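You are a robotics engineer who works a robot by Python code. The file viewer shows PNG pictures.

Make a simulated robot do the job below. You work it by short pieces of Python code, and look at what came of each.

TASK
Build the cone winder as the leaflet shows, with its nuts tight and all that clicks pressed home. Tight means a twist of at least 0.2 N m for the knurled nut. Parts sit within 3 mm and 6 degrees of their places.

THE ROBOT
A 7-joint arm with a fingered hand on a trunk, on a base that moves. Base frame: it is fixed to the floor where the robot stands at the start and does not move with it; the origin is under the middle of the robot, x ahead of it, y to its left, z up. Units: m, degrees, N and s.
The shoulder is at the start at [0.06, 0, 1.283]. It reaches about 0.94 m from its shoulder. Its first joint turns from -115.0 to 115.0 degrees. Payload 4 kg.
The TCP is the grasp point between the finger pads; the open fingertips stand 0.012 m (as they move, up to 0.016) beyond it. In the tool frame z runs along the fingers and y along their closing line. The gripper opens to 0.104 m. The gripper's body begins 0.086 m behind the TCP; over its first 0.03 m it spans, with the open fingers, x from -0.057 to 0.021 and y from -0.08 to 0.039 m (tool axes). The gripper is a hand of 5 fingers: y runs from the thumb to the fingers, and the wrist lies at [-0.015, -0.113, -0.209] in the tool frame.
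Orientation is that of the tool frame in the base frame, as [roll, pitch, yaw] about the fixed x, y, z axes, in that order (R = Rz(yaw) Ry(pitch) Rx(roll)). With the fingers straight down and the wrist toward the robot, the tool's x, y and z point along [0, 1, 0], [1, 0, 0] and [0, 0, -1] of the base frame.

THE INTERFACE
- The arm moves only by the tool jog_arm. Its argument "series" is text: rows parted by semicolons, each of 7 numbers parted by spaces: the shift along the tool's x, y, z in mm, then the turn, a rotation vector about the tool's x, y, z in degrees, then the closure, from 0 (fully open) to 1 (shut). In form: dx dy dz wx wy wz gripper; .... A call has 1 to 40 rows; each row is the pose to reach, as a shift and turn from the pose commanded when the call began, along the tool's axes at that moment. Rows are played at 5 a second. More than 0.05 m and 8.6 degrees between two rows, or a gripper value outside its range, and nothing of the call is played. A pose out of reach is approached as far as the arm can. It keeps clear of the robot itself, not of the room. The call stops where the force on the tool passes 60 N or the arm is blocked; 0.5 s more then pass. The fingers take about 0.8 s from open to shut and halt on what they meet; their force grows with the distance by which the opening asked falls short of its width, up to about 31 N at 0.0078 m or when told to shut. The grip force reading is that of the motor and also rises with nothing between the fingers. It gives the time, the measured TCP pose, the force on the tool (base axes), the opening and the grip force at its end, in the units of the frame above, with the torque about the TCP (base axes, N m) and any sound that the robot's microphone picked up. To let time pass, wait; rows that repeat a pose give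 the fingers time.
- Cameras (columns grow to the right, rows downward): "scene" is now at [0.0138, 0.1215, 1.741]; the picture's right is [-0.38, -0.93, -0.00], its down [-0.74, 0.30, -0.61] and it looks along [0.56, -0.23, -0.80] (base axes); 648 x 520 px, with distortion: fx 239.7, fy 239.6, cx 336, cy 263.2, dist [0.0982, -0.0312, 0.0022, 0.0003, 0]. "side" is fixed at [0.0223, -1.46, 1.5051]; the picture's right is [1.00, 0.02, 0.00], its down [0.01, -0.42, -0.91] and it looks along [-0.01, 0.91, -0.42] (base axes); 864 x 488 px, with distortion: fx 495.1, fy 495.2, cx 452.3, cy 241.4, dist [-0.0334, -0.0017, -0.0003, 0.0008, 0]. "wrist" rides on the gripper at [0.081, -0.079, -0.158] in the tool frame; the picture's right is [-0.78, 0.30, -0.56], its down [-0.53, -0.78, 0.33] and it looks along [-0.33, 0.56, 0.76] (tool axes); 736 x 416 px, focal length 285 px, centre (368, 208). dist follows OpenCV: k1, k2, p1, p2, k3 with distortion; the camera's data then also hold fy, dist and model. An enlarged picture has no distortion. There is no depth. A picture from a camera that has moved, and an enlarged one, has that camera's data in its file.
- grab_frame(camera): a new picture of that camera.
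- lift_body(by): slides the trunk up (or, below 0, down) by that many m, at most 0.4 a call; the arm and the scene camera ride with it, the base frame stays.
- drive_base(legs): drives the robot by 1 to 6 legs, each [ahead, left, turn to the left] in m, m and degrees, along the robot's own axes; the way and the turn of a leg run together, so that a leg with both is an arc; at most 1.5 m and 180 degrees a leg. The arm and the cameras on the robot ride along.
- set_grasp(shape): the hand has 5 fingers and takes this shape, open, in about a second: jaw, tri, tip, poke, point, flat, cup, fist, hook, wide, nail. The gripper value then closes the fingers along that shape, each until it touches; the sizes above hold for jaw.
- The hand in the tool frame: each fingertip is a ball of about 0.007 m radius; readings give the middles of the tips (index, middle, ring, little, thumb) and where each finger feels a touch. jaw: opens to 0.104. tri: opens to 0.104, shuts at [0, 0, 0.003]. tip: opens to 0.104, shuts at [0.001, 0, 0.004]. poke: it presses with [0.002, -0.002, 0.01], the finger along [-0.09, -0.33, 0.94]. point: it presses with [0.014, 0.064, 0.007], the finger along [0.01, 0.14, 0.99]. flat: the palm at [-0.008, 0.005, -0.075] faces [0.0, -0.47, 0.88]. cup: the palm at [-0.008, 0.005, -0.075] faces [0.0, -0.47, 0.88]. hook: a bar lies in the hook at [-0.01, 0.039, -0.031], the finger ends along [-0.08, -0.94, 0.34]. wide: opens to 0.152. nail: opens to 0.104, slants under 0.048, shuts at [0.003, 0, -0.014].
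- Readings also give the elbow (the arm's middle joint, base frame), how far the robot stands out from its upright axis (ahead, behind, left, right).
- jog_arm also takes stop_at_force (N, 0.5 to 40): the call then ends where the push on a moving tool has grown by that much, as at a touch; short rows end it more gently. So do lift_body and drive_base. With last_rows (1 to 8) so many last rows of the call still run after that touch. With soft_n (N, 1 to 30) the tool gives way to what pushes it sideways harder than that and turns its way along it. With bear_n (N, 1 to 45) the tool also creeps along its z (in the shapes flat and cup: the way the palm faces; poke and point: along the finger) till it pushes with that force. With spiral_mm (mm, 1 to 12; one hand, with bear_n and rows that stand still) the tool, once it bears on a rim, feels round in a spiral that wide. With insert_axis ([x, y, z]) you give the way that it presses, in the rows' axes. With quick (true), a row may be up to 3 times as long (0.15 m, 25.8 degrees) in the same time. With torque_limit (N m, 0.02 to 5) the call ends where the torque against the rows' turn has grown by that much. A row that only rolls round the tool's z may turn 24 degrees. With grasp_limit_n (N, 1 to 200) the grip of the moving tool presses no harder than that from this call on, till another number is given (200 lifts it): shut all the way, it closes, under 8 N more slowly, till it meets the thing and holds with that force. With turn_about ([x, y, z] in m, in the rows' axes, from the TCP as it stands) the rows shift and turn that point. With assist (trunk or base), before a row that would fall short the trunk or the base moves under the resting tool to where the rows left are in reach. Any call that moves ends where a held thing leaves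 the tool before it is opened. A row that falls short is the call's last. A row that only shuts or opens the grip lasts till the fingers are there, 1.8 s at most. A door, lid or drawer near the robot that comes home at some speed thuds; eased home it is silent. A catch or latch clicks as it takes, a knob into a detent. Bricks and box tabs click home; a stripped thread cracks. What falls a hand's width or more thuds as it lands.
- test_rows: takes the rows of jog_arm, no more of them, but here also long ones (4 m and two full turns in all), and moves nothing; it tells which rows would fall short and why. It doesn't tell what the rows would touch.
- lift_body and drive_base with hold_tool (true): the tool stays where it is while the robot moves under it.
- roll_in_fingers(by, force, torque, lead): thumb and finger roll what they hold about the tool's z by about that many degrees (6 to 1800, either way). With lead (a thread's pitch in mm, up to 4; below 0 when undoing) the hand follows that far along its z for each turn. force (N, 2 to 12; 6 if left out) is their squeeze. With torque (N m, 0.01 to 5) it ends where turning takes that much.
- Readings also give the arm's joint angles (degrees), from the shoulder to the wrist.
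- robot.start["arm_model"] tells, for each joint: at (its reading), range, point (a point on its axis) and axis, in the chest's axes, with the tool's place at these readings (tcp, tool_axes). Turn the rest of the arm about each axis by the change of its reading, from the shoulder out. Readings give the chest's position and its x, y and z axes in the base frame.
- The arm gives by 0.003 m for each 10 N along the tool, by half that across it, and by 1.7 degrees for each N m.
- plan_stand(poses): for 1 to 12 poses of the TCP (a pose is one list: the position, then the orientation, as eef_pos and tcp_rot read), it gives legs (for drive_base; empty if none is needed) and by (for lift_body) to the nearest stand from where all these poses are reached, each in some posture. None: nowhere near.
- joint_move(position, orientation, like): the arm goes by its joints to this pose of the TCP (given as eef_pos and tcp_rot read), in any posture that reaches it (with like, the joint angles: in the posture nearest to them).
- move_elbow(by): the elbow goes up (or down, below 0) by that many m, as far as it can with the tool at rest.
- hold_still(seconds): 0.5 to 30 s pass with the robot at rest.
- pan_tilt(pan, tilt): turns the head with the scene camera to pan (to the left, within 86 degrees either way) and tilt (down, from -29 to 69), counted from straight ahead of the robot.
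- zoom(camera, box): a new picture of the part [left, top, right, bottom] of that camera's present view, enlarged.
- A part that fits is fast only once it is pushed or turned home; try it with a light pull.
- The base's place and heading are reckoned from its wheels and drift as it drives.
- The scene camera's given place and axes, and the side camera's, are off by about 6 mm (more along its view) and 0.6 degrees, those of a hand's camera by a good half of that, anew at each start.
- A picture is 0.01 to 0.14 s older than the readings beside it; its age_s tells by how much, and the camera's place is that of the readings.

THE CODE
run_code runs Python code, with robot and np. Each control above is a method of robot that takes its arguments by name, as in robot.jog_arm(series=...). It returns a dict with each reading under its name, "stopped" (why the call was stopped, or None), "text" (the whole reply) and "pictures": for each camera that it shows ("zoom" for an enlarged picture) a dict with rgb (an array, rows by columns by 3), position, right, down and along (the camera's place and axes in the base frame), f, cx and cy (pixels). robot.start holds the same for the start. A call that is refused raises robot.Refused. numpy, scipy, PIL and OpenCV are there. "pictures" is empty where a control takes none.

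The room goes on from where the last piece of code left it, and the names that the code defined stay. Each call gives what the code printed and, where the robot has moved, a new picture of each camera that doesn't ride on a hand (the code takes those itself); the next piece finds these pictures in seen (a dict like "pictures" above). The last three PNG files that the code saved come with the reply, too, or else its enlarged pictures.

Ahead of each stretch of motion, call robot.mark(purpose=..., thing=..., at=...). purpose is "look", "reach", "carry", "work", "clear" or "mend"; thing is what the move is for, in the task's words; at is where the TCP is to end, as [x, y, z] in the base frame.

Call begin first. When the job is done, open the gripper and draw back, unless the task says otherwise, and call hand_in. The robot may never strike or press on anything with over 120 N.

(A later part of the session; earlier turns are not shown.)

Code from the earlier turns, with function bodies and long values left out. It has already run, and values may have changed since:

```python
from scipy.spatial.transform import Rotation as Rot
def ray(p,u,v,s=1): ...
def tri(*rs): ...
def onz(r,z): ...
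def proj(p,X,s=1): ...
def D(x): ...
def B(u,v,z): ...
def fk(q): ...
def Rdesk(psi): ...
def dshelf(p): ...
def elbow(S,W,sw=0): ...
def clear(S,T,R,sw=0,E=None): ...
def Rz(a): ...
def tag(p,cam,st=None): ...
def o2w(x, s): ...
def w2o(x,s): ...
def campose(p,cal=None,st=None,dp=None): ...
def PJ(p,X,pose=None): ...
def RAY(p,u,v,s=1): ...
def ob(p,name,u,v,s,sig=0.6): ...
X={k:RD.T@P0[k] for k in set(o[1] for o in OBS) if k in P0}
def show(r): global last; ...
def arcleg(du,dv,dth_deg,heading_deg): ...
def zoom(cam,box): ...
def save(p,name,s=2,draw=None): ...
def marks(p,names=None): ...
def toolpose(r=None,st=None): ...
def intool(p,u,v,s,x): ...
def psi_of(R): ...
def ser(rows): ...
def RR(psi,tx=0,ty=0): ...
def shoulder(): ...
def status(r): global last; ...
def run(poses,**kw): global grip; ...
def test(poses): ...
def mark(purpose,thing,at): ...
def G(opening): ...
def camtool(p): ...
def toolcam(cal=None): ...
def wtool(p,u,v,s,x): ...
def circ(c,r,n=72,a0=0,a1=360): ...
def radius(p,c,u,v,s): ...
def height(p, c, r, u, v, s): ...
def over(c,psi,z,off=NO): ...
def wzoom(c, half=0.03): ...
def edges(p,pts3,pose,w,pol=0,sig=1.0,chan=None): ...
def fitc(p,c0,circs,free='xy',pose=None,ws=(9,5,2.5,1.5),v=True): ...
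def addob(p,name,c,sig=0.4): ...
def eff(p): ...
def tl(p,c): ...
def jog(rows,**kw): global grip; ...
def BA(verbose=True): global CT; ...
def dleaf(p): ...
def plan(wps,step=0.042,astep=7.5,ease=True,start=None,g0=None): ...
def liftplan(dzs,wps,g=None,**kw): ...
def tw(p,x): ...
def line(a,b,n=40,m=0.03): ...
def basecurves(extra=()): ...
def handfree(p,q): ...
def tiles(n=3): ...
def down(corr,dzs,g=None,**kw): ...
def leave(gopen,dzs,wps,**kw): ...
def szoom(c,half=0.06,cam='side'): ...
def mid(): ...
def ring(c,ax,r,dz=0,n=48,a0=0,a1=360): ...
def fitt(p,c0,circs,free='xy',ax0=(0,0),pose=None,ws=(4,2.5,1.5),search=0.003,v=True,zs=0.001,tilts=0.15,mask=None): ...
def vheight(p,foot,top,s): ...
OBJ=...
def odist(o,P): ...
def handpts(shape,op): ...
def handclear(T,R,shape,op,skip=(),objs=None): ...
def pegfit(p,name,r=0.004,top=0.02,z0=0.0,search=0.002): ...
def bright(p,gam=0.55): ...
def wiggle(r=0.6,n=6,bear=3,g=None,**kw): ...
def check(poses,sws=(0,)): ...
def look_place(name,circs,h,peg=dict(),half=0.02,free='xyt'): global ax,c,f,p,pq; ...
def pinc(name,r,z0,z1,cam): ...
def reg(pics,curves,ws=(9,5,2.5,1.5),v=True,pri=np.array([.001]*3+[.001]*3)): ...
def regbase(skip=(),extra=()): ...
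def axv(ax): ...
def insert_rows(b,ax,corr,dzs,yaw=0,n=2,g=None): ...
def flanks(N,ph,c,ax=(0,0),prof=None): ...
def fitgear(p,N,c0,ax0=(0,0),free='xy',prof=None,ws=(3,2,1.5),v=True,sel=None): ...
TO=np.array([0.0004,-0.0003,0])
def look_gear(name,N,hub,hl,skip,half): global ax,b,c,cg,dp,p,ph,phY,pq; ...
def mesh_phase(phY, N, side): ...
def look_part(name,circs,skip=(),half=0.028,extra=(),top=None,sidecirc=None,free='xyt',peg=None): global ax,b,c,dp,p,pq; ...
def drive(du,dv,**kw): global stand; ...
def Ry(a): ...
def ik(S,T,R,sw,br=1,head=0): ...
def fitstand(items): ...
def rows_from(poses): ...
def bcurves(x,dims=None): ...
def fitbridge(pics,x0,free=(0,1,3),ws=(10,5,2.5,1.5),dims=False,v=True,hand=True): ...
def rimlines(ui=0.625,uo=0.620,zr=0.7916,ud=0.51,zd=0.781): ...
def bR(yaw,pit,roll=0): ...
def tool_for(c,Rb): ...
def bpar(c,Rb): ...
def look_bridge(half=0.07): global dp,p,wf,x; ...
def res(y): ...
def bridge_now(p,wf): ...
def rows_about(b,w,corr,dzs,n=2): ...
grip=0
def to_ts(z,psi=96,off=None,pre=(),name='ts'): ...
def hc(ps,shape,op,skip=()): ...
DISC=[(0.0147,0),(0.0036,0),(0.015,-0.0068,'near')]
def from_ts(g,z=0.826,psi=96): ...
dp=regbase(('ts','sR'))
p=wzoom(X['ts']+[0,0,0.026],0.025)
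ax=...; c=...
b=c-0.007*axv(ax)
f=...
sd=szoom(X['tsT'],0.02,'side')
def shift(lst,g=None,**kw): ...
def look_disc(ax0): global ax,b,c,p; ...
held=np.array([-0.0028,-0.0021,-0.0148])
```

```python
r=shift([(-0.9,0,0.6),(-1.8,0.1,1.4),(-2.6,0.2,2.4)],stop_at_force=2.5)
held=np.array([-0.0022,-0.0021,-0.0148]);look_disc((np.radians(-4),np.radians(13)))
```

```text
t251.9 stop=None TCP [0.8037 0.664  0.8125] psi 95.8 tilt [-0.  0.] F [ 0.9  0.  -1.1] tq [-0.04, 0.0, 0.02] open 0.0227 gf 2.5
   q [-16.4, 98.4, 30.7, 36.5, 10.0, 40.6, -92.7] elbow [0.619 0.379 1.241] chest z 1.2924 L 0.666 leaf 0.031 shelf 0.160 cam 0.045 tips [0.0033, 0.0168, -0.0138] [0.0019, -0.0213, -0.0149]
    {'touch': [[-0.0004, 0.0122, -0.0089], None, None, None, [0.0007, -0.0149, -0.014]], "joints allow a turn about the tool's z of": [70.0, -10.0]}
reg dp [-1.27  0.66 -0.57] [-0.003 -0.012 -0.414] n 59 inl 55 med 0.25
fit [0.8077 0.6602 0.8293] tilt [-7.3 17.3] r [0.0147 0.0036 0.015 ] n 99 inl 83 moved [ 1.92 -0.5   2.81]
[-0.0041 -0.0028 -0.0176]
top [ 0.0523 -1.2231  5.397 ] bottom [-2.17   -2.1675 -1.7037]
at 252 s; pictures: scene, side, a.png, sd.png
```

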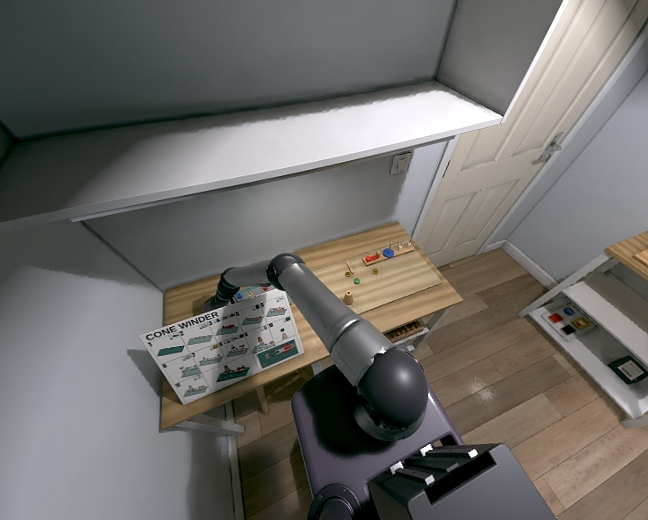

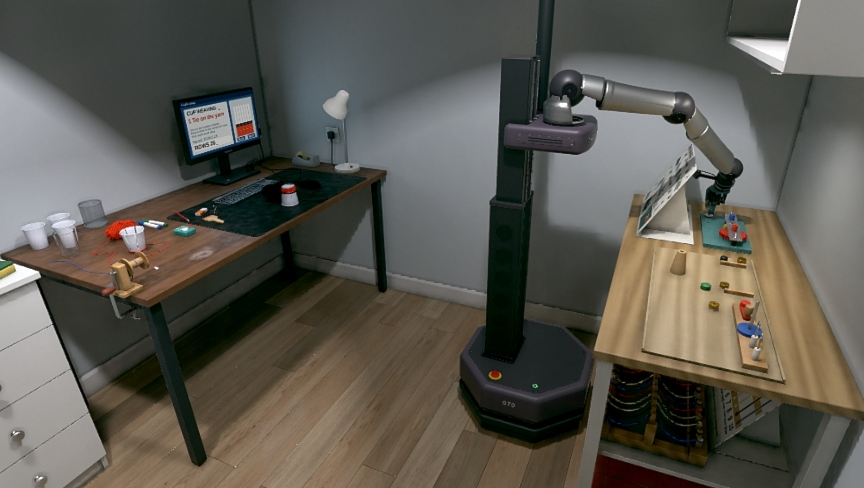

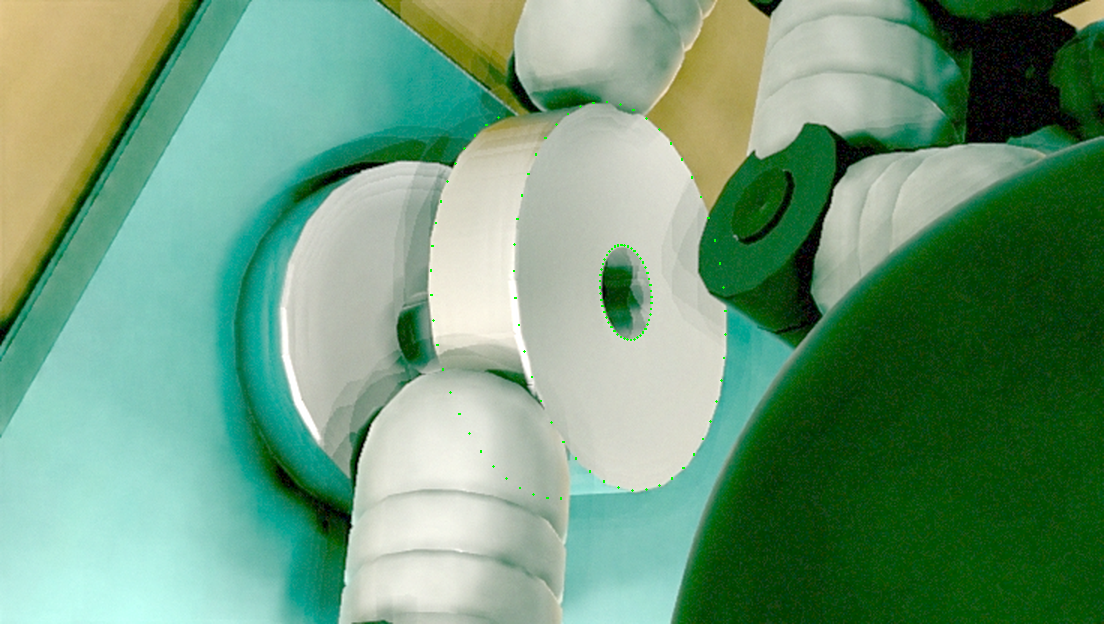

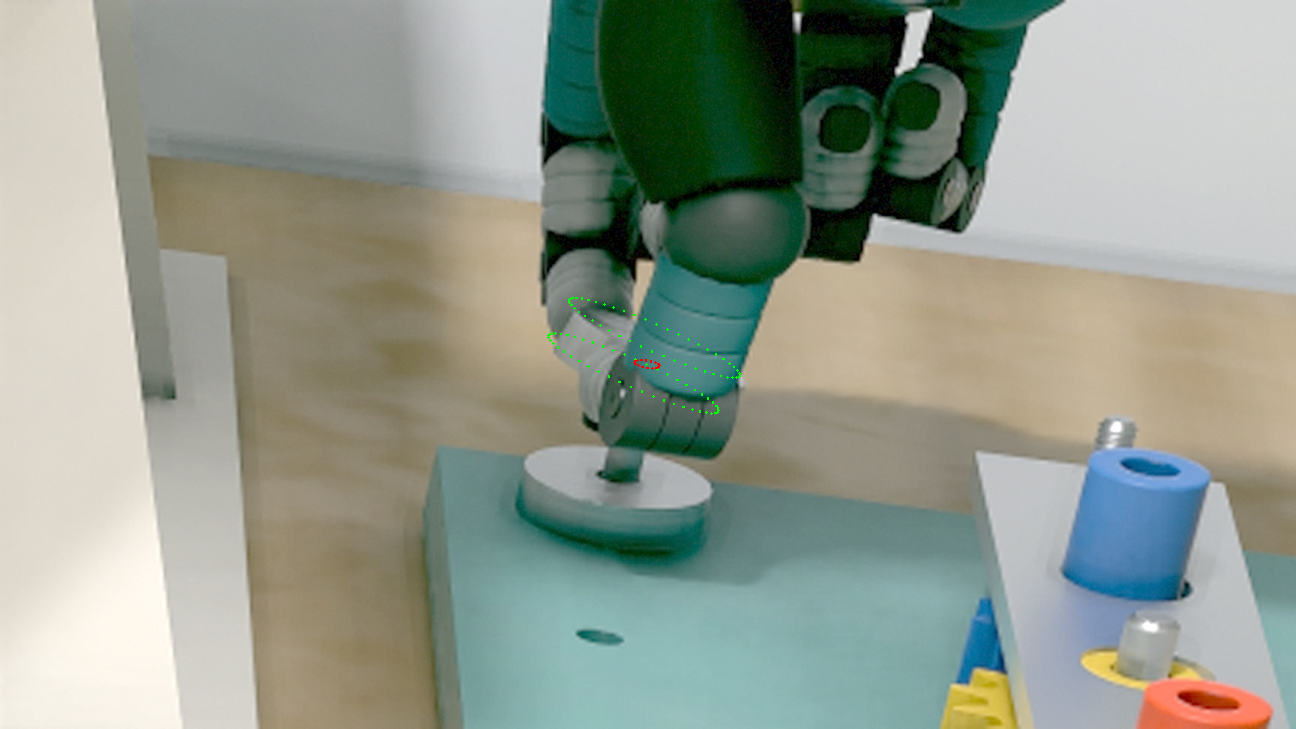

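```python
r=shift([(-0.3,0.1,1),(-0.6,0.3,2.2),(-0.8,0.4,3.6),(-0.8,0.4,5.2),(-0.6,0.4,7),(-0.4,0.4,9)],stop_at_force=3)
held=np.array([-0.004,-0.002,-0.0155]);look_disc((np.radians(-4),np.radians(5)))
```

```text
t253.9 stop=stopped in row 6: the force on the tool changed by as much as was asked; the commanded pose now lies on the row's line, as far along as the tool got TCP [0.8023 0.6635 0.8056] psi 95.8 tilt [-0.  0.] F [-2.5 -2.1 -0.2] tq [-0.02, -0.05, -0.04] open 0.0191 gf 3.9
   q [-16.8, 99.6, 30.9, 35.1, 10.0, 40.7, -93.0] elbow [0.614 0.379 1.234] chest z 1.2924 L 0.668 leaf 0.024 shelf 0.168 cam 0.047 tips [0.0034, 0.0155, -0.0137] [0.0036, -0.0191, -0.015]
    {'touch': [[0.0007, 0.0099, -0.0148], None, None, None, [0.0009, -0.0142, -0.0151]], "joints allow a turn about the tool's z of": [70.0, -10.0], 'stopped in row 6': "the force on the tool changed by as much as was asked; the commanded pose now lies on the row's line, as far along as the tool got"}
reg dp [-0.5   0.83  1.22] [ 0.005 -0.027 -0.013] n 46 inl 38 med 0.45
fit [0.8095 0.6633 0.8185] tilt [-5.1  1.3] r [0.0147 0.0036 0.015 ] n 79 inl 54 moved [ 2.36  1.3  -0.08]
[-0.0065 -0.001  -0.0154]
top [ 1.8587  1.8096 -5.4105] bottom [  1.6854   1.1486 -12.8793]
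at 254 s; pictures: scene, side, a.png, sd.png
```

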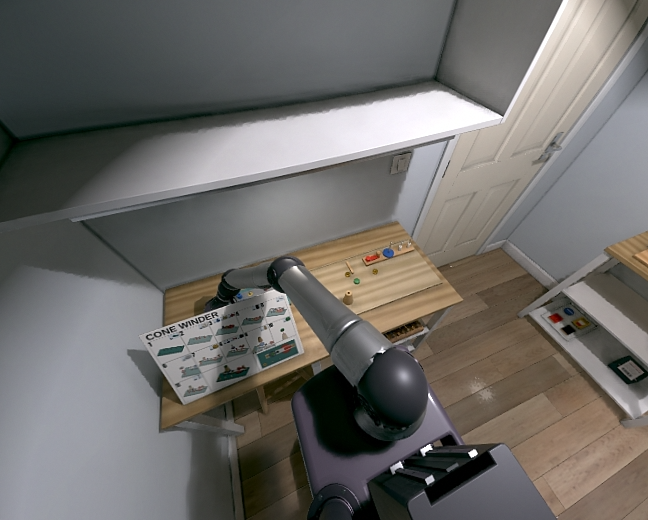

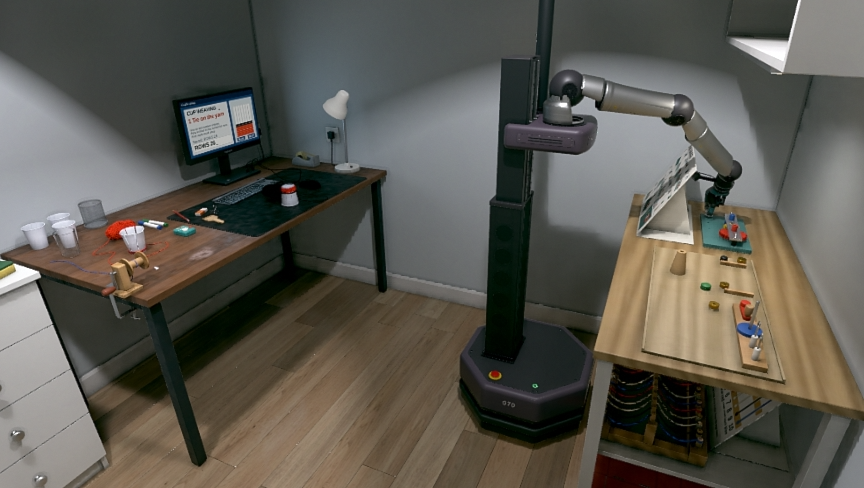

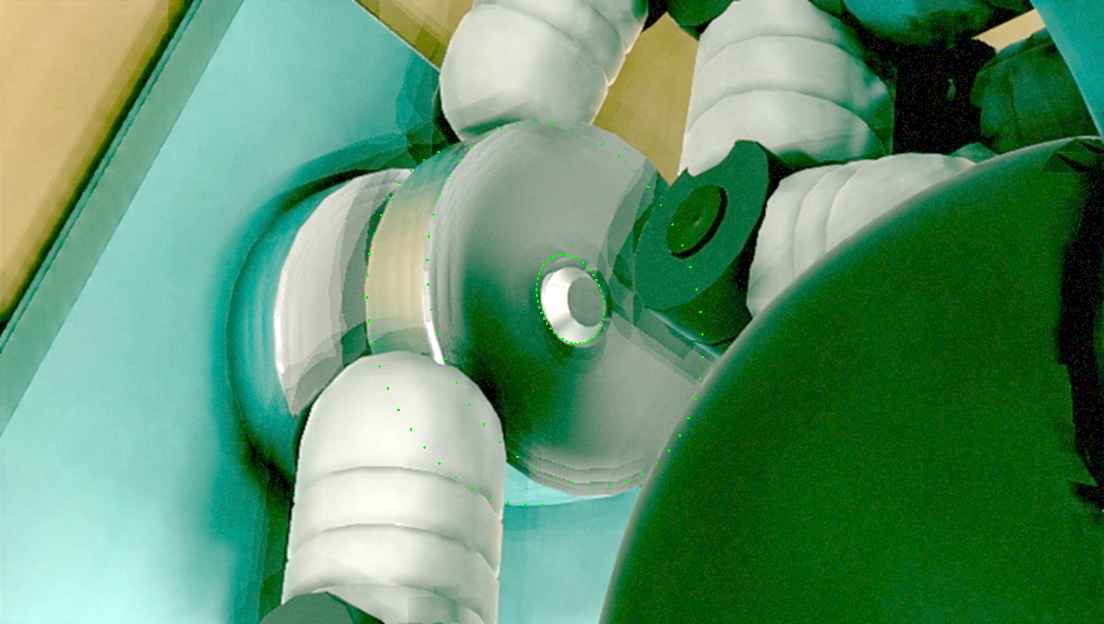

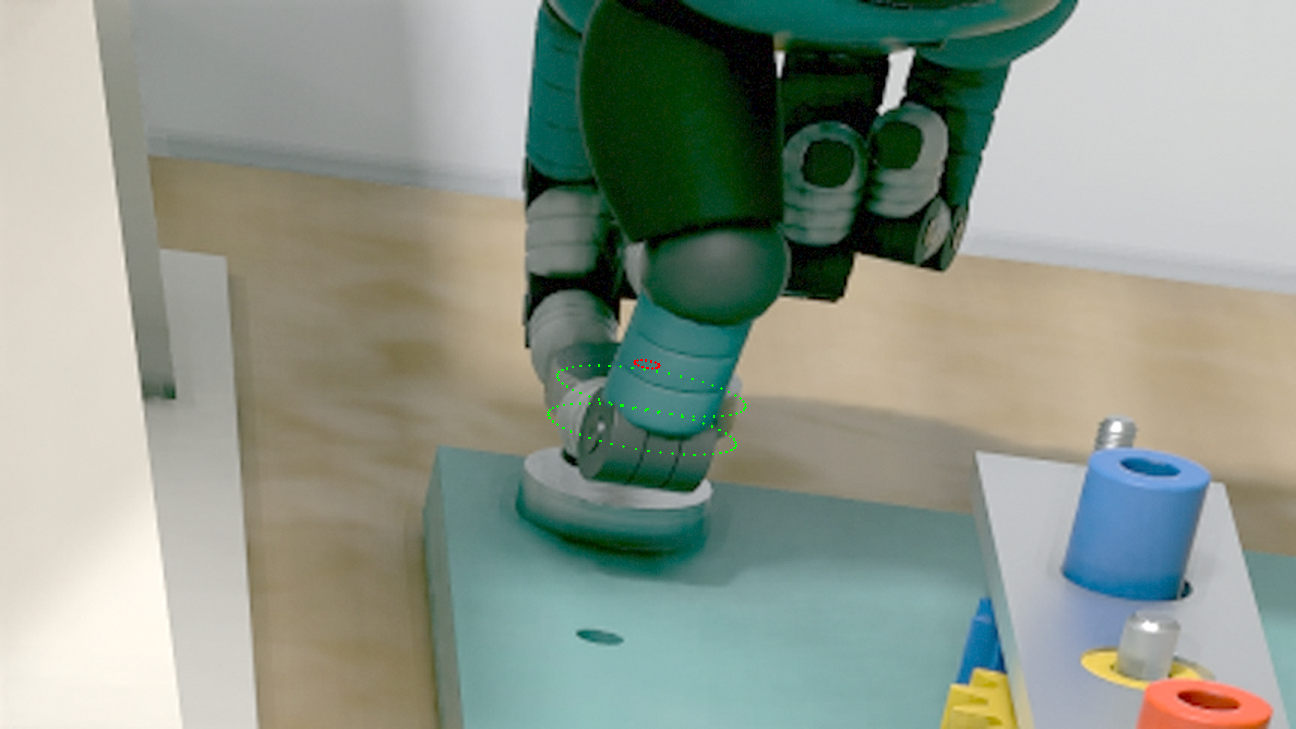

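```python
mark('clear','grey disc',toolpose()[0])
r=jog([[-2,0,0,0,0,0,G(0.034)],[-3,0,0,0,0,0,G(0.041)]])
sd=szoom(X['ts']+[0,0,0.02],0.02,'side');save(bright(sd),'sd',1.2)
s=szoom(X['nut3']-[0,0,0.005],0.015,'side');save(bright(s),'n3',1.8)
s=szoom(X['nut1']-[0,0,0.005],0.03,'scene');save(bright(s),'n1',1.5)
```

```text
t254.9 stop=None TCP [0.8045 0.6656 0.806 ] psi 95.8 tilt [-0.  0.] F [ 0.5 -0.4  0.8] tq [-0.02, 0.03, -0.01] open 0.043 gf 0.0
   q [-17.1, 100.1, 30.8, 33.6, 10.0, 41.6, -92.8] elbow [0.613 0.381 1.231] chest z 1.2925 L 0.670 leaf 0.025 shelf 0.171 cam 0.049 tips [0.0015, 0.0281, -0.0137] [0.0012, -0.0301, -0.0153]
    {"joints allow a turn about the tool's z of": [70.0, -10.0]}
at 255 s; pictures: scene, side, sd.png, n3.png, n1.png
```

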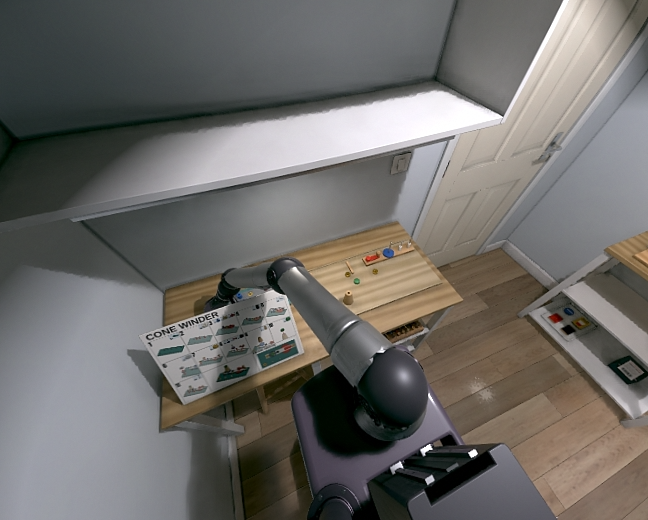

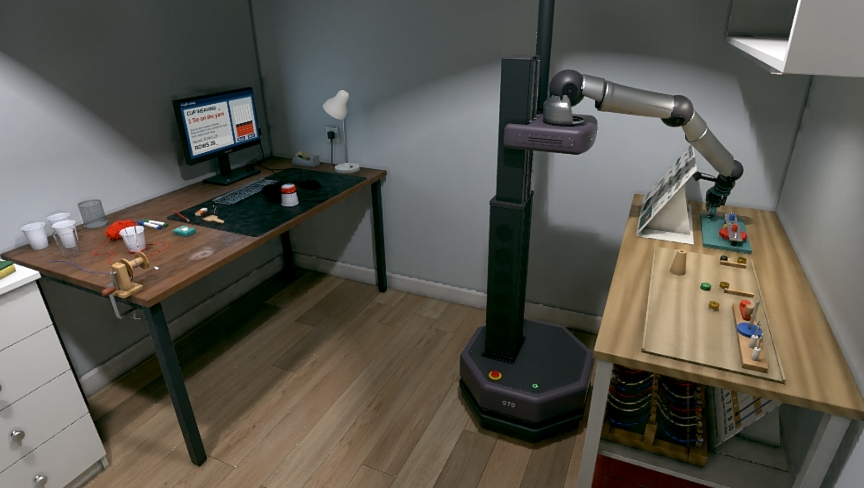

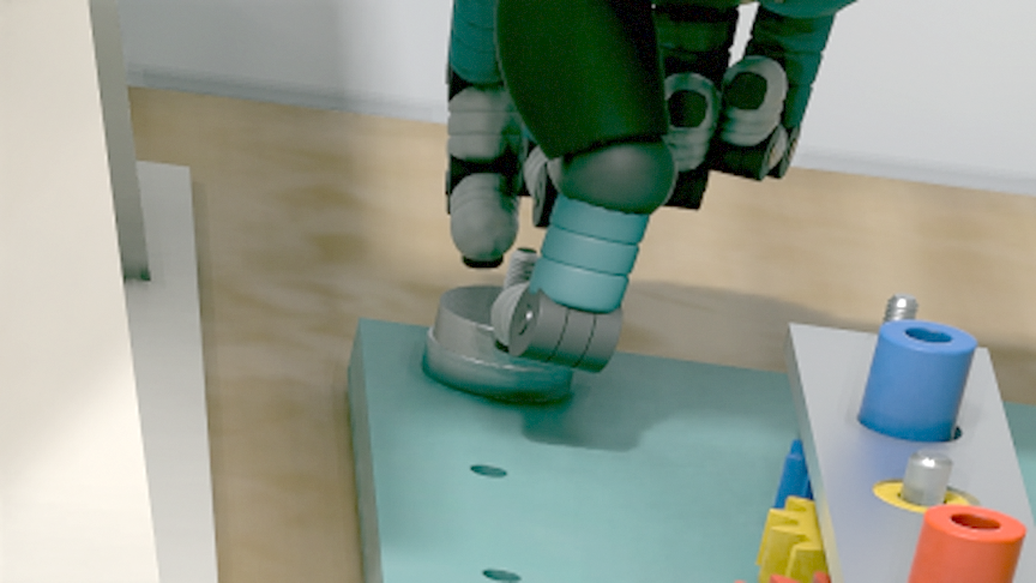

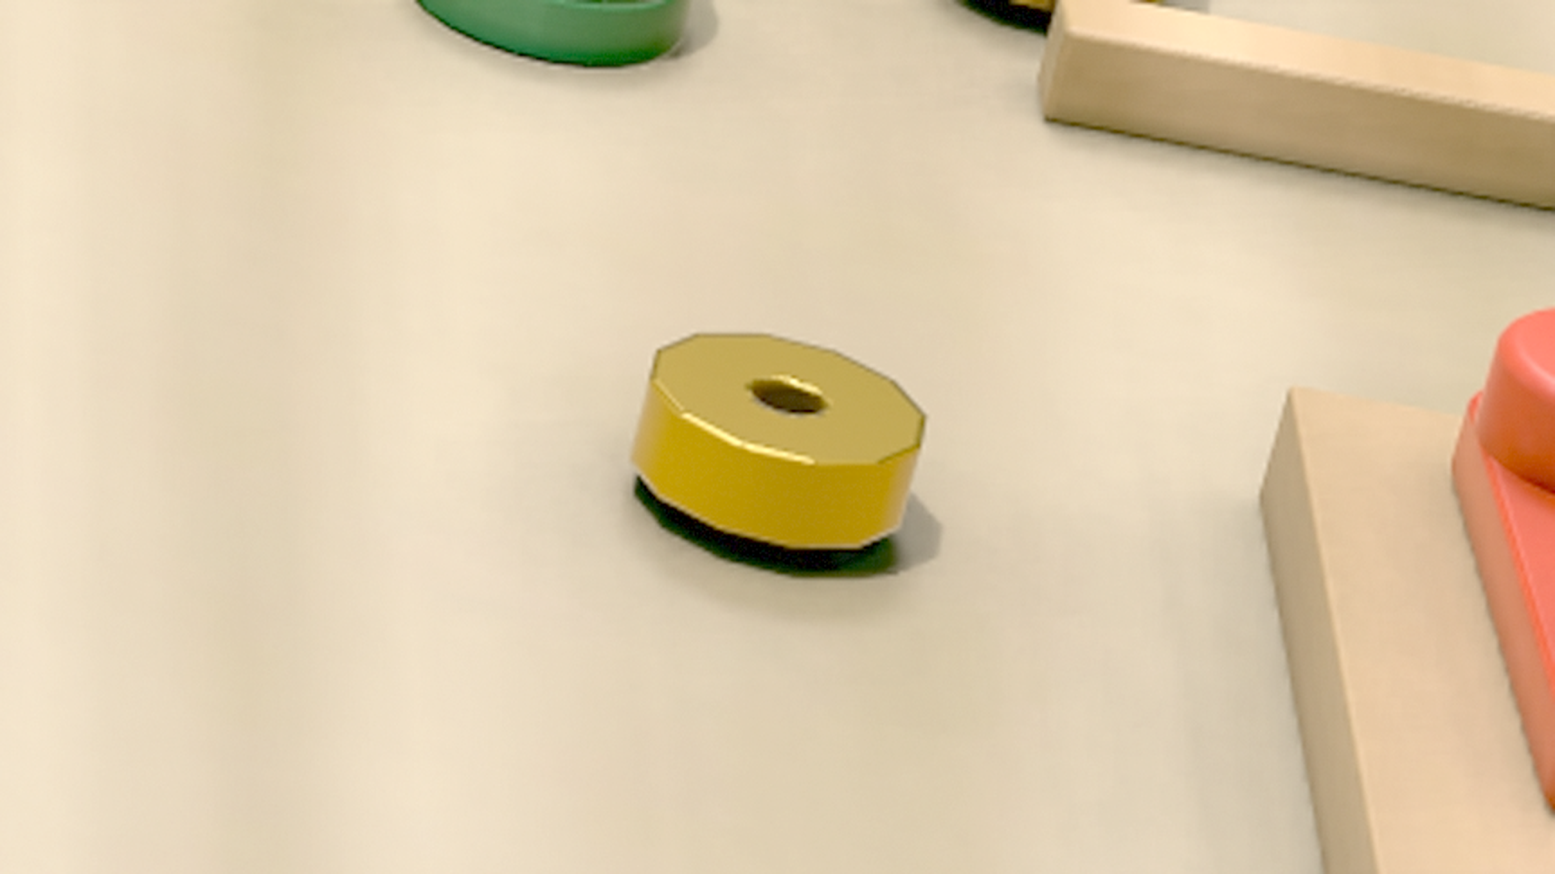

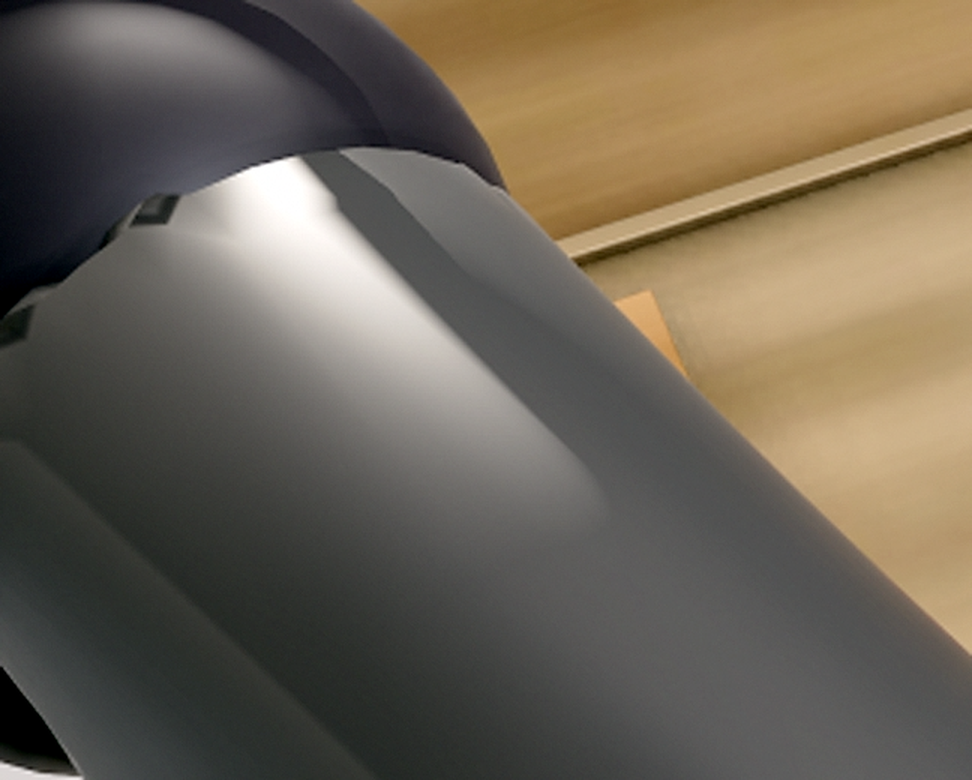

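```python
OBJ['discs']=('cyl',0.8075,0.6615,0.015,0.8097)
for nm in('nut1','nut2','nut3'):
    for psi in(0,15,30,45,60,75,90,105):
        t=over(X[nm],psi,0.8005,TO);print(nm,psi,[(float(a),b_,c_) for a,b_,c_ in handclear(t[:3],Rdesk(psi),'tip',0.034,skip=(nm,))[:2]],np.round(clear(shoulder(),np.array(t[:3]),Rdesk(psi),20),3))
for nm,z in(('sR',0.835),('sL',0.835),('ts',0.822)):
    for psi in(15,30,45,60,75,90,105):
        t=over(X[nm],psi,z,TO);print(nm,psi,[(float(a),b_,c_) for a,b_,c_ in handclear(t[:3],Rdesk(psi),'tip',0.032,skip=(nm,'bridge','discs'))[:2]],np.round(clear(shoulder(),np.array(t[:3]),Rdesk(psi),20),3))
```

```text
nut1 0 [(-1.1, 'rim', 'index'), (7.2, 'black', 'thumb')] [0.565 0.095 0.1   0.116]
nut1 15 [(-0.6, 'rim', 'index'), (7.8, 'black', 'thumb')] [0.572 0.124 0.105 0.107]
nut1 30 [(1.2, 'rim', 'index'), (10.2, 'bar1', 'thumb')] [0.587 0.15  0.112 0.113]
nut1 45 [(4.5, 'rim', 'index'), (5.0, 'bar1', 'thumb')] [0.608 0.173 0.121 0.133]
nut1 60 [(1.1, 'bar1', 'thumb'), (9.2, 'rim', 'index')] [0.633 0.188 0.134 0.161]
nut1 75 [(-1.3, 'bar1', 'thumb'), (14.8, 'rim', 'index')] [0.659 0.192 0.152 0.193]
nut1 90 [(-2.0, 'bar1', 'thumb'), (19.1, 'rim', 'thumb')] [0.686 0.181 0.186 0.223]
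nut1 105 [(-1.1, 'bar1', 'thumb'), (13.0, 'rim', 'thumb')] [0.711   nan   nan   nan]
nut2 0 [(10.5, 'green', 'thumb'), (16.3, 'bar2', 'index')] [0.548 0.278 0.154 0.222]
nut2 15 [(7.2, 'green', 'thumb'), (19.6, 'bar2', 'thumb')] [0.565 0.305 0.163 0.244]
nut2 30 [(7.1, 'green', 'thumb'), (14.3, 'bar2', 'thumb')] [0.587 0.323 0.17  0.272]
nut2 45 [(8.7, 'bar2', 'thumb'), (10.1, 'green', 'thumb')] [0.613 0.333 0.176 0.303]
nut2 60 [(2.7, 'bar2', 'thumb'), (15.6, 'green', 'thumb')] [0.639 0.341 0.182 0.336]
nut2 75 [(-3.4, 'bar2', 'thumb'), (22.1, 'green', 'thumb')] [0.665 0.336 0.193 0.366]
nut2 90 [(-8.5, 'bar2', 'thumb'), (28.8, 'green', 'thumb')] [0.688 0.312 0.216 0.394]
nut2 105 [(-8.5, 'bar2', 'thumb'), (35.1, 'green', 'thumb')] [0.708   nan   nan   nan]
nut3 0 [(7.5, 'rack', 'index'), (9.4, 'crankh', 'index')] [0.584 0.402 0.211 0.346]
nut3 15 [(8.8, 'rack', 'index'), (14.0, 'crankh', 'index')] [0.606 0.421 0.218 0.37 ]
nut3 30 [(12.2, 'rack', 'index'), (19.6, 'crankh', 'ring')] [0.631 0.43  0.225 0.4  ]
nut3 45 [(16.0, 'crankh', 'ring'), (17.6, 'rack', 'index')] [0.658 0.426 0.232 0.432]
nut3 60 [(16.9, 'crankh', 'little'), (24.9, 'rack', 'ring')] [0.684 0.404 0.246 0.464]
nut3 75 [(15.9, 'crankh', 'little'), (26.0, 'rack', 'ring')] [0.708   nan   nan   nan]
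nut3 90 [(19.1, 'crankh', 'little'), (28.6, 'rack', 'ring')] [0.729   nan   nan   nan]
nut3 105 [(21.2, 'crankh', 'little'), (30.9, 'rack', 'thumb')] [0.745   nan   nan   nan]
sR 15 [(15.7, 'gR', 'index'), (43.2, 'hubR', 'index')] [0.55  0.025 0.081 0.069]
sR 30 [(12.3, 'gR', 'index'), (35.7, 'hubR', 'index')] [0.56  0.051 0.084 0.059]
sR 45 [(10.5, 'gR', 'index'), (26.4, 'hubR', 'index')] [0.577 0.079 0.088 0.055]
sR 60 [(10.2, 'gR', 'index'), (17.7, 'hubR', 'index')] [0.599 0.103 0.094 0.061]
sR 75 [(10.2, 'gR', 'index'), (11.3, 'hubR', 'index')] [0.625 0.121 0.105 0.085]
sR 90 [(9.7, 'hubR', 'index'), (10.2, 'gR', 'index')] [0.653 0.128 0.122 0.114]
sR 105 [(10.2, 'gR', 'index'), (13.7, 'hubR', 'index')] [0.68  0.122 0.152 0.144]
sL 15 [(18.8, 'gB', 'thumb'), (20.7, 'hubB', 'ring')] [0.62  0.012 0.121 0.071]
sL 30 [(14.8, 'gB', 'thumb'), (16.8, 'hubB', 'thumb')] [0.62  0.024 0.116 0.06 ]
sL 45 [(10.1, 'hubB', 'thumb'), (11.8, 'gB', 'thumb')] [0.629 0.038 0.116 0.056]
sL 60 [(3.1, 'hubB', 'thumb'), (10.4, 'gB', 'thumb')] [0.645 0.053 0.124 0.06 ]
sL 75 [(-2.7, 'hubB', 'thumb'), (10.3, 'gB', 'thumb')] [0.667 0.062 0.143 0.071]
sL 90 [(-4.6, 'hubB', 'thumb'), (10.3, 'gB', 'thumb')] [0.692 0.054 0.186 0.088]
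sL 105 [(-1.4, 'hubB', 'thumb'), (10.3, 'gB', 'thumb')] [0.72  nan  nan  nan]
ts 15 [(32.0, 'sL', 'ring'), (44.4, 'hubB', 'little')] [ 0.596 -0.04   0.131  0.019]
ts 30 [(29.8, 'sL', 'little'), (45.9, 'hubB', 'little')] [ 0.593 -0.037  0.122  0.008]
ts 45 [(29.8, 'sL', 'little'), (50.9, 'hubB', 'little')] [ 0.598 -0.019  0.117  0.004]
ts 60 [(34.1, 'sL', 'little'), (54.0, 'hubB', 'little')] [0.611 0.002 0.118 0.008]
ts 75 [(36.7, 'sL', 'little'), (60.4, 'hubB', 'little')] [0.631 0.022 0.125 0.019]
ts 90 [(42.7, 'sL', 'little'), (58.2, 'gB', 'thumb')] [0.655 0.036 0.142 0.036]
ts 105 [(48.4, 'sL', 'thumb'), (53.5, 'gB', 'thumb')] [0.682 0.039 0.176 0.058]
at 255 s; pictures: none, as the robot has not moved
```

```python
n1=X['nut1'];g=G(0.043);t=over(n1,45,0.832,TO)
ps=liftplan([0.008,0.016],[(0.811,0.665,0.829,96,g),(0.836,0.648,0.850,96,g),(0.860,0.54,0.874,84,G(0.046)),(0.876,0.40,0.878,58,G(0.06)),(t[0],t[1]+0.012,0.848,46,G(0.085)),(*t,G(0.095))])
check(ps,(0,30));hc(ps,'nail',0.045);r=test(ps)
mark('reach','knurled nut',over(n1,45,0.8005,TO))
r=run(ps)
r=robot.set_grasp(shape='tip');grip=0;status(r)
def poly(c,ax,r,a0,dz=0,n=12,m=6):
    V=circ([0,0,dz],r,n+1,a0,a0+360) if False else np.array([[r*np.cos(a),r*np.sin(a),dz] for a in np.radians(a0+np.arange(n+1)*360/n)])
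    Rr=Rot.from_rotvec([ax[0],ax[1],0]).as_matrix()
    return [np.array(c)+line(V[i],V[i+1],m,0.18)@Rr.T for i in range(n)]
def fitnut(p,c0,a0=None,ax0=(0,0),free='xy',rr=0.0135,hh=0.009,ws=(6,3,1.5),zs=0.001,v=True):
    pose=campose(p)
    def curves(y):
        c=y[:3];ax=y[3:5];az=np.degrees(np.arctan2(*(pose[0]-c)[[1,0]]))
        low=[s_ for i,s_ in enumerate(poly(c,ax,y[6],np.degrees(y[5]),-y[7])) if abs((np.degrees(y[5])+15+30*i-az+180)%360-180)<62]
        return poly(c,ax,y[6],np.degrees(y[5]))+[ring(c,ax,y[8],0,24)],low
    def one(y0):
        y=y0.copy();idx=[0,1,5]+[2]*('z' in free)+[3,4]*('t' in free)+[6,7,8]*('r' in free)
        pri=np.array([.01,.01,zs,.3,.3,1,.001,.002,.001])
        for w_ in ws:
            top,low=curves(y);az=np.degrees(np.arctan2(*(pose[0]-y[:3])[[1,0]]));li=[i for i in range(12) if abs((np.degrees(y[5])+15+30*i-az+180)%360-180)<62]
            def allc(y): return poly(y[:3],y[3:5],y[6],np.degrees(y[5]))+[ring(y[:3],y[3:5],y[8],0,24)]+[poly(y[:3],y[3:5],y[6],np.degrees(y[5]),-y[7])[i] for i in li]
            E=[edges(p,cv_,pose,w_) for cv_ in allc(y)]
            def res(d):
                yy=y.copy();yy[idx]+=d
                return np.r_[np.concatenate([np.sum((PJ(p,cv_,pose)-e[0])*e[1],1)[e[2]] for cv_,e in zip(allc(yy),E)]),(yy-y0)/pri*0.7]
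            s=least_squares(res,np.zeros(len(idx)),x_scale=[1e-4 if i not in(3,4,5) else .01 for i in idx],loss='cauchy',f_scale=max(0.4,w_/5));y[idx]+=s.x
        e=s.fun[:-9];return int((np.abs(e)<0.6).sum()),len(e),y,allc(y)
    outs=[one(np.r_[c0,ax0,np.radians(a),rr,hh,NH]) for a in([a0] if a0 is not None else (0,10,20))]
    k,n_,y,cs=max(outs,key=lambda o:o[0]);p['draw']=p.get('draw',[])+[(PJ(p,cv_,pose),(0,255,0)) for cv_ in cs]
    if v: print('nut',y[:3],'tilt',np.round(np.degrees(y[3:5]),1),'vertex at %.1f'%(np.degrees(y[5])%30),'r,h,hole',y[6:],'inl',k,n_)
    return y[:3],y[3:5],np.degrees(y[5])%30
NH=0.0033
p=wzoom(n1,0.025);c=fitt(p,n1,[(0.013,0),(0.0033,0)],'xy',search=0.004)[0];p['draw']=[]
c,ax,a0=fitnut(p,c,free='xyr');print(tl(p,c));save(p,'w',1.8,p['draw'])
```

```text
sw 0 rows 14 Lmax 0.670  forearm-leaflet 0.030  shelf 0.070  cam 0.041
sw 30 rows 14 Lmax 0.670  forearm-leaflet 0.031  shelf 0.086  cam 0.041
hand [(np.int64(0), np.float64(13.9), 'discs', 'thumb'), (np.int64(1), np.float64(18.7), 'ts', 'thumb'), (np.int64(2), np.float64(31.5), 'ts', 'index')]
test: every row is in reach
fingertips at the last pose, as now bent (base frame): [[0.96, -0.044, 0.844], [0.935, -0.066, 0.878], [0.939, -0.082, 0.889], [0.942, -0.094, 0.895], [0.907, -0.067, 0.845]]
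t259.1 stop=None TCP [0.8889 0.2924 0.8307] psi 45.1 tilt [-0.   0.4] F [ 0.8  0.7 -0.2] tq [-0.02, -0.02, -0.02] open 0.0954 gf 0.0
   q [25.5, 88.0, 30.4, 63.4, 16.6, 17.5, -87.8] elbow [0.602 0.128 1.305] chest z 1.2927 L 0.596 leaf 0.183 shelf 0.128 cam 0.127 tips [0.0005, 0.0532, 0.0039] [-0.0005, -0.0564, 0.0032]
    {"joints allow a turn about the tool's z of": [160.0, -60.0]}
t260.0 stop=None TCP [0.889  0.2924 0.8307] psi 45.1 tilt [-0.1  0.4] F [-0.4 -0.5  0.3] tq [-0.01, 0.0, 0.0] open 0.0918 gf 0.0
   q [25.5, 88.0, 30.4, 63.4, 16.6, 17.5, -87.8] elbow [0.602 0.128 1.305] chest z 1.2927 L 0.595 leaf 0.183 shelf 0.128 cam 0.127 tips [-0.0004, 0.0585, 0.0018] [0.0, -0.0595, 0.0021]
fit [0.8878 0.2922 0.8007] tilt [0. 0.] r [0.013  0.0033] n 55 inl 40 moved [ 0.44 -1.24  0.  ]
nut [0.888  0.2921 0.8007] tilt [0. 0.] vertex at 14.9 r,h,hole [0.0128 0.0107 0.0034] inl 91 116
[ 0.0025 -0.0003  0.0286]
at 260 s; pictures: scene, side, w.png
```

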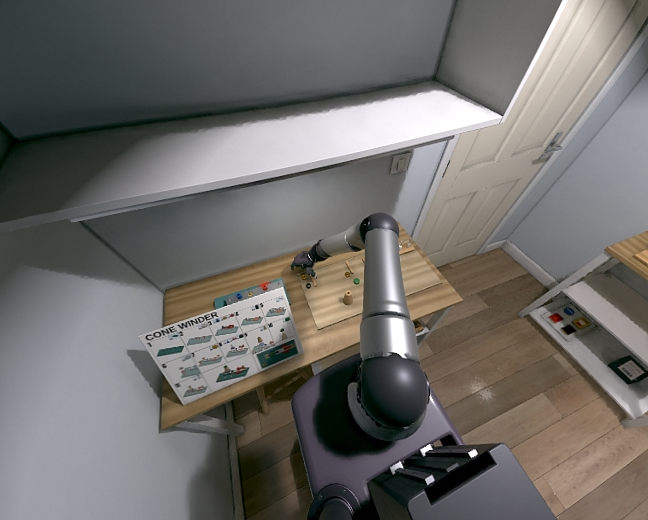

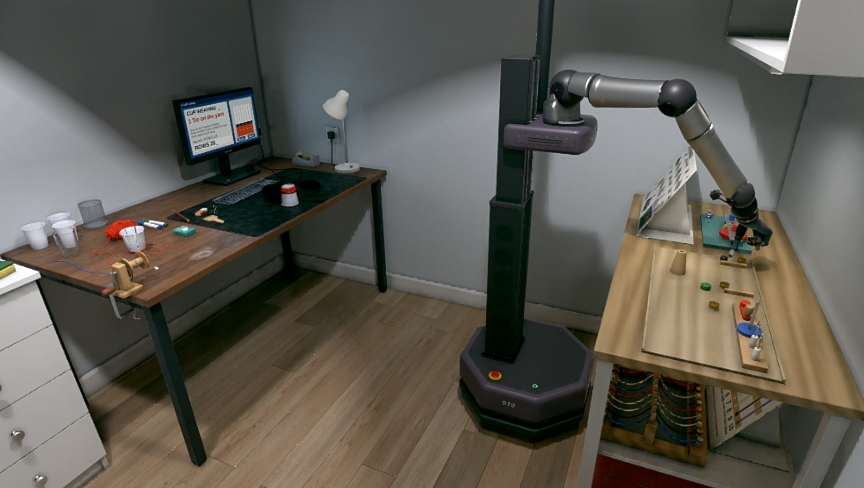

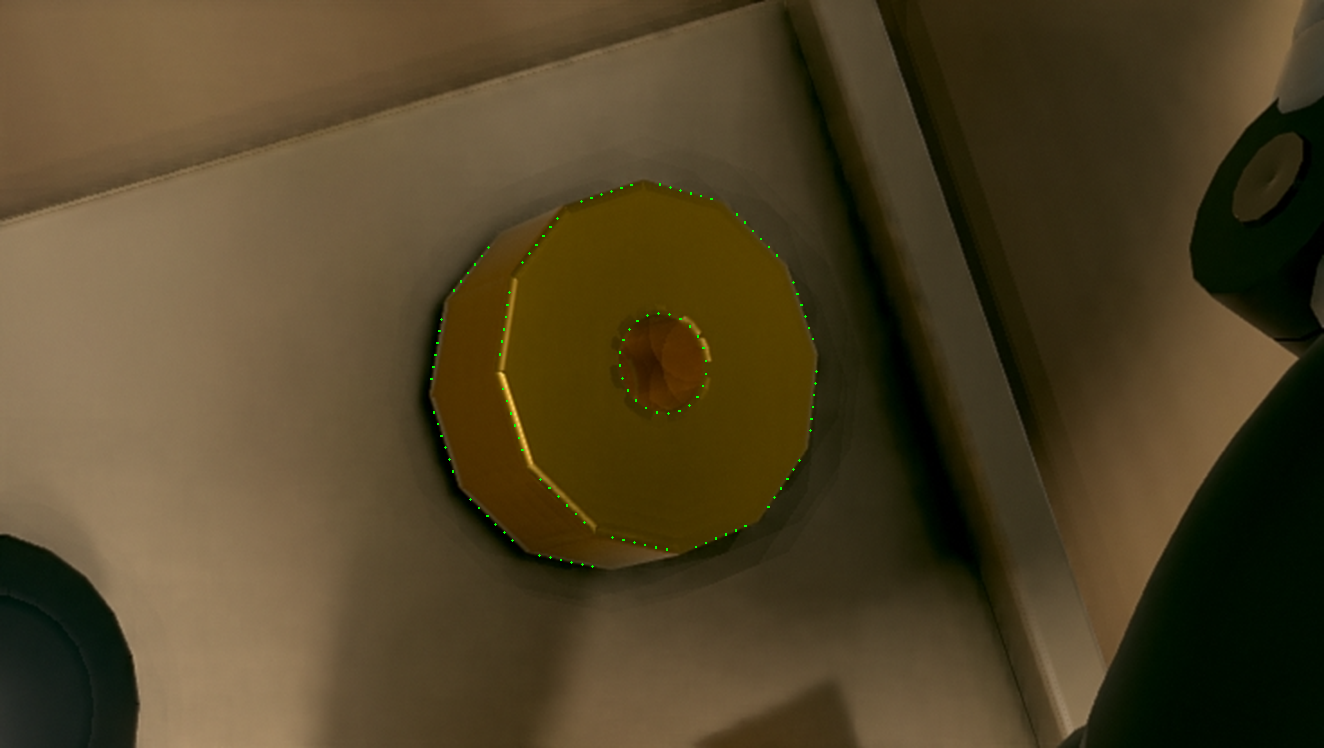

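```python
NUTK=dict(rr=0.0129,hh=0.0105);NH=0.0034
g=G(0.033)
r=jog([[1,0,2,0,0,-3,G(0.07)],[2,0,5,0,0,-6,G(0.04)],[2.1,0,11,0,0,-9,g],[2.1,0,17,0,0,-9,g],[2.1,0,20,0,0,-9,g]]);print(r['fingertips'])
p=wzoom(c,0.025);c,ax,a0=fitnut(p,c,a0,**NUTK);print(tl(p,c),mid());save(p,'w',1.5,p['draw'])
sd=szoom(c,0.025,'side');save(sd,'sd',1.3)
```

```text
t263.8 stop=None TCP [0.8868 0.2958 0.8112] psi 54.0 tilt [-0.1  0.2] F [ 0.   0.4 -0.4] tq [-0.03, -0.01, 0.0] open 0.0307 gf 0.0
   q [24.1, 91.7, 29.6, 56.7, 16.3, 25.5, -95.0] elbow [0.604 0.136 1.281] chest z 1.291 L 0.616 leaf 0.189 shelf 0.141 cam 0.145 tips [0.0004, 0.0203, 0.0044] [0.0001, -0.024, 0.003]
    {"joints allow a turn about the tool's z of": [160.0, -40.0]}
[[0.0004, 0.0203, 0.0044], [-0.0085, -0.0046, -0.0469], [-0.0247, -0.0071, -0.0563], [-0.0357, -0.0084, -0.0617], [0.0001, -0.024, 0.003]]
nut [0.8879 0.2929 0.8007] tilt [0. 0.] vertex at 14.9 r,h,hole [0.0129 0.0105 0.0034] inl 31 55
[-0.001  -0.0014  0.0094] [ 0.0003 -0.0019  0.0037]
at 264 s; pictures: scene, side, w.png, sd.png
```

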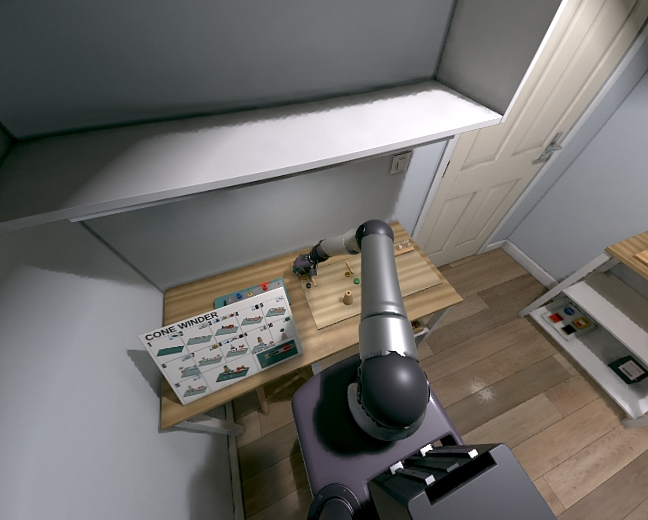

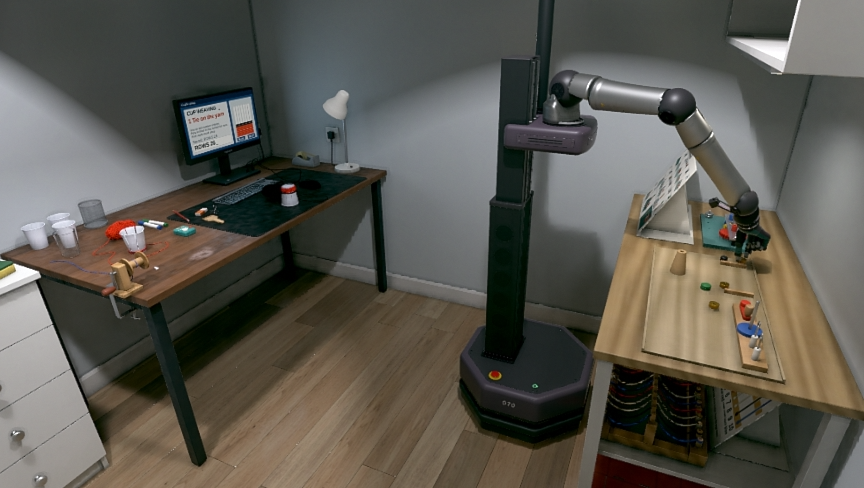

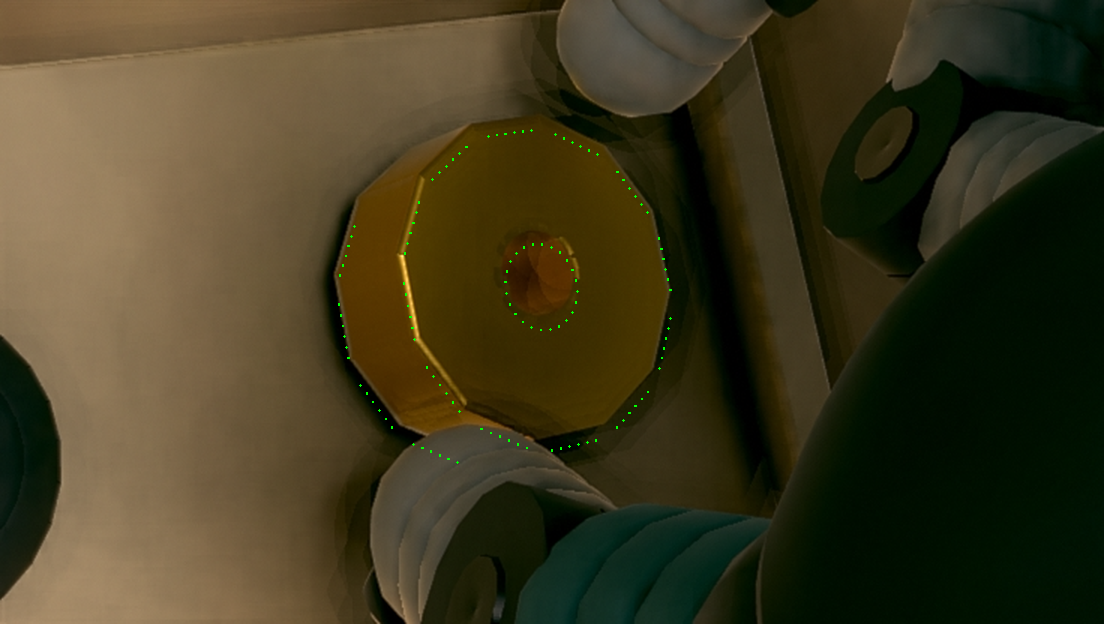

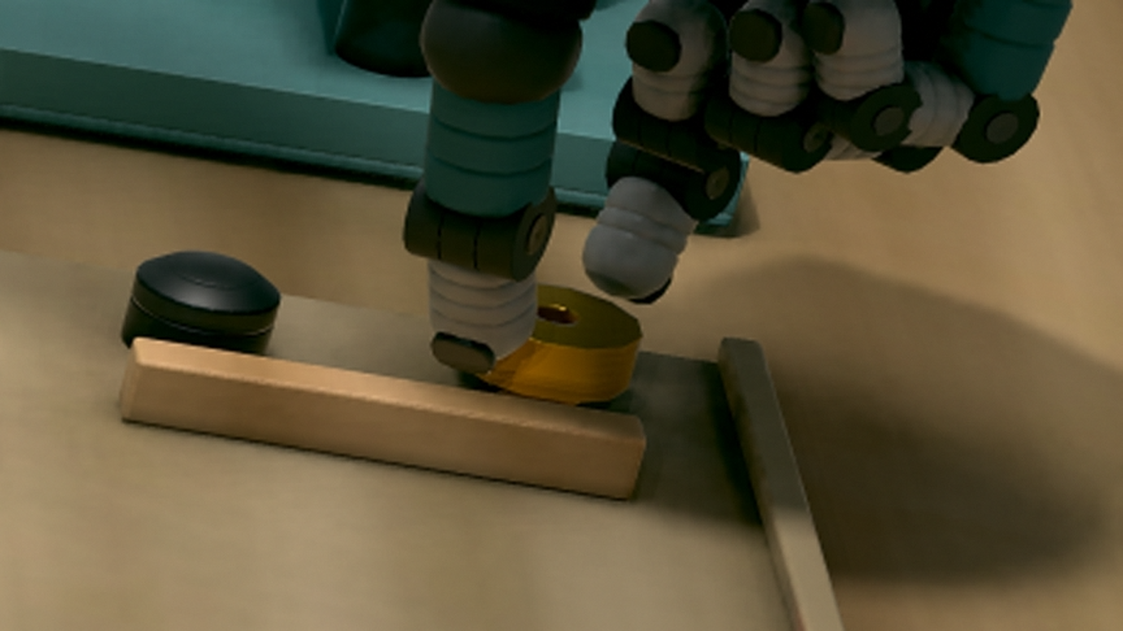

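```python
def findnut(p,c0,a0=None,search=0.003,**kw):
    c=fitt(p,c0,[(0.0126,0),(0.0035,0)],'xy',search=search,v=False,ax0=kw.get('ax0',(0,0)))[0];p['draw']=[]
    return fitnut(p,c,a0,**{**NUTK,**kw})
c,ax,a0=findnut(p,c,a0);h=tl(p,c);print(h,mid());save(p,'w',1.2,p['draw'])
```

```text
nut [0.8879 0.2941 0.8007] tilt [0. 0.] vertex at 15.4 r,h,hole [0.0129 0.0105 0.0034] inl 80 114
[-0.0003 -0.0004  0.0094] [ 0.0003 -0.0019  0.0037]
at 264 s; pictures: w.png
```

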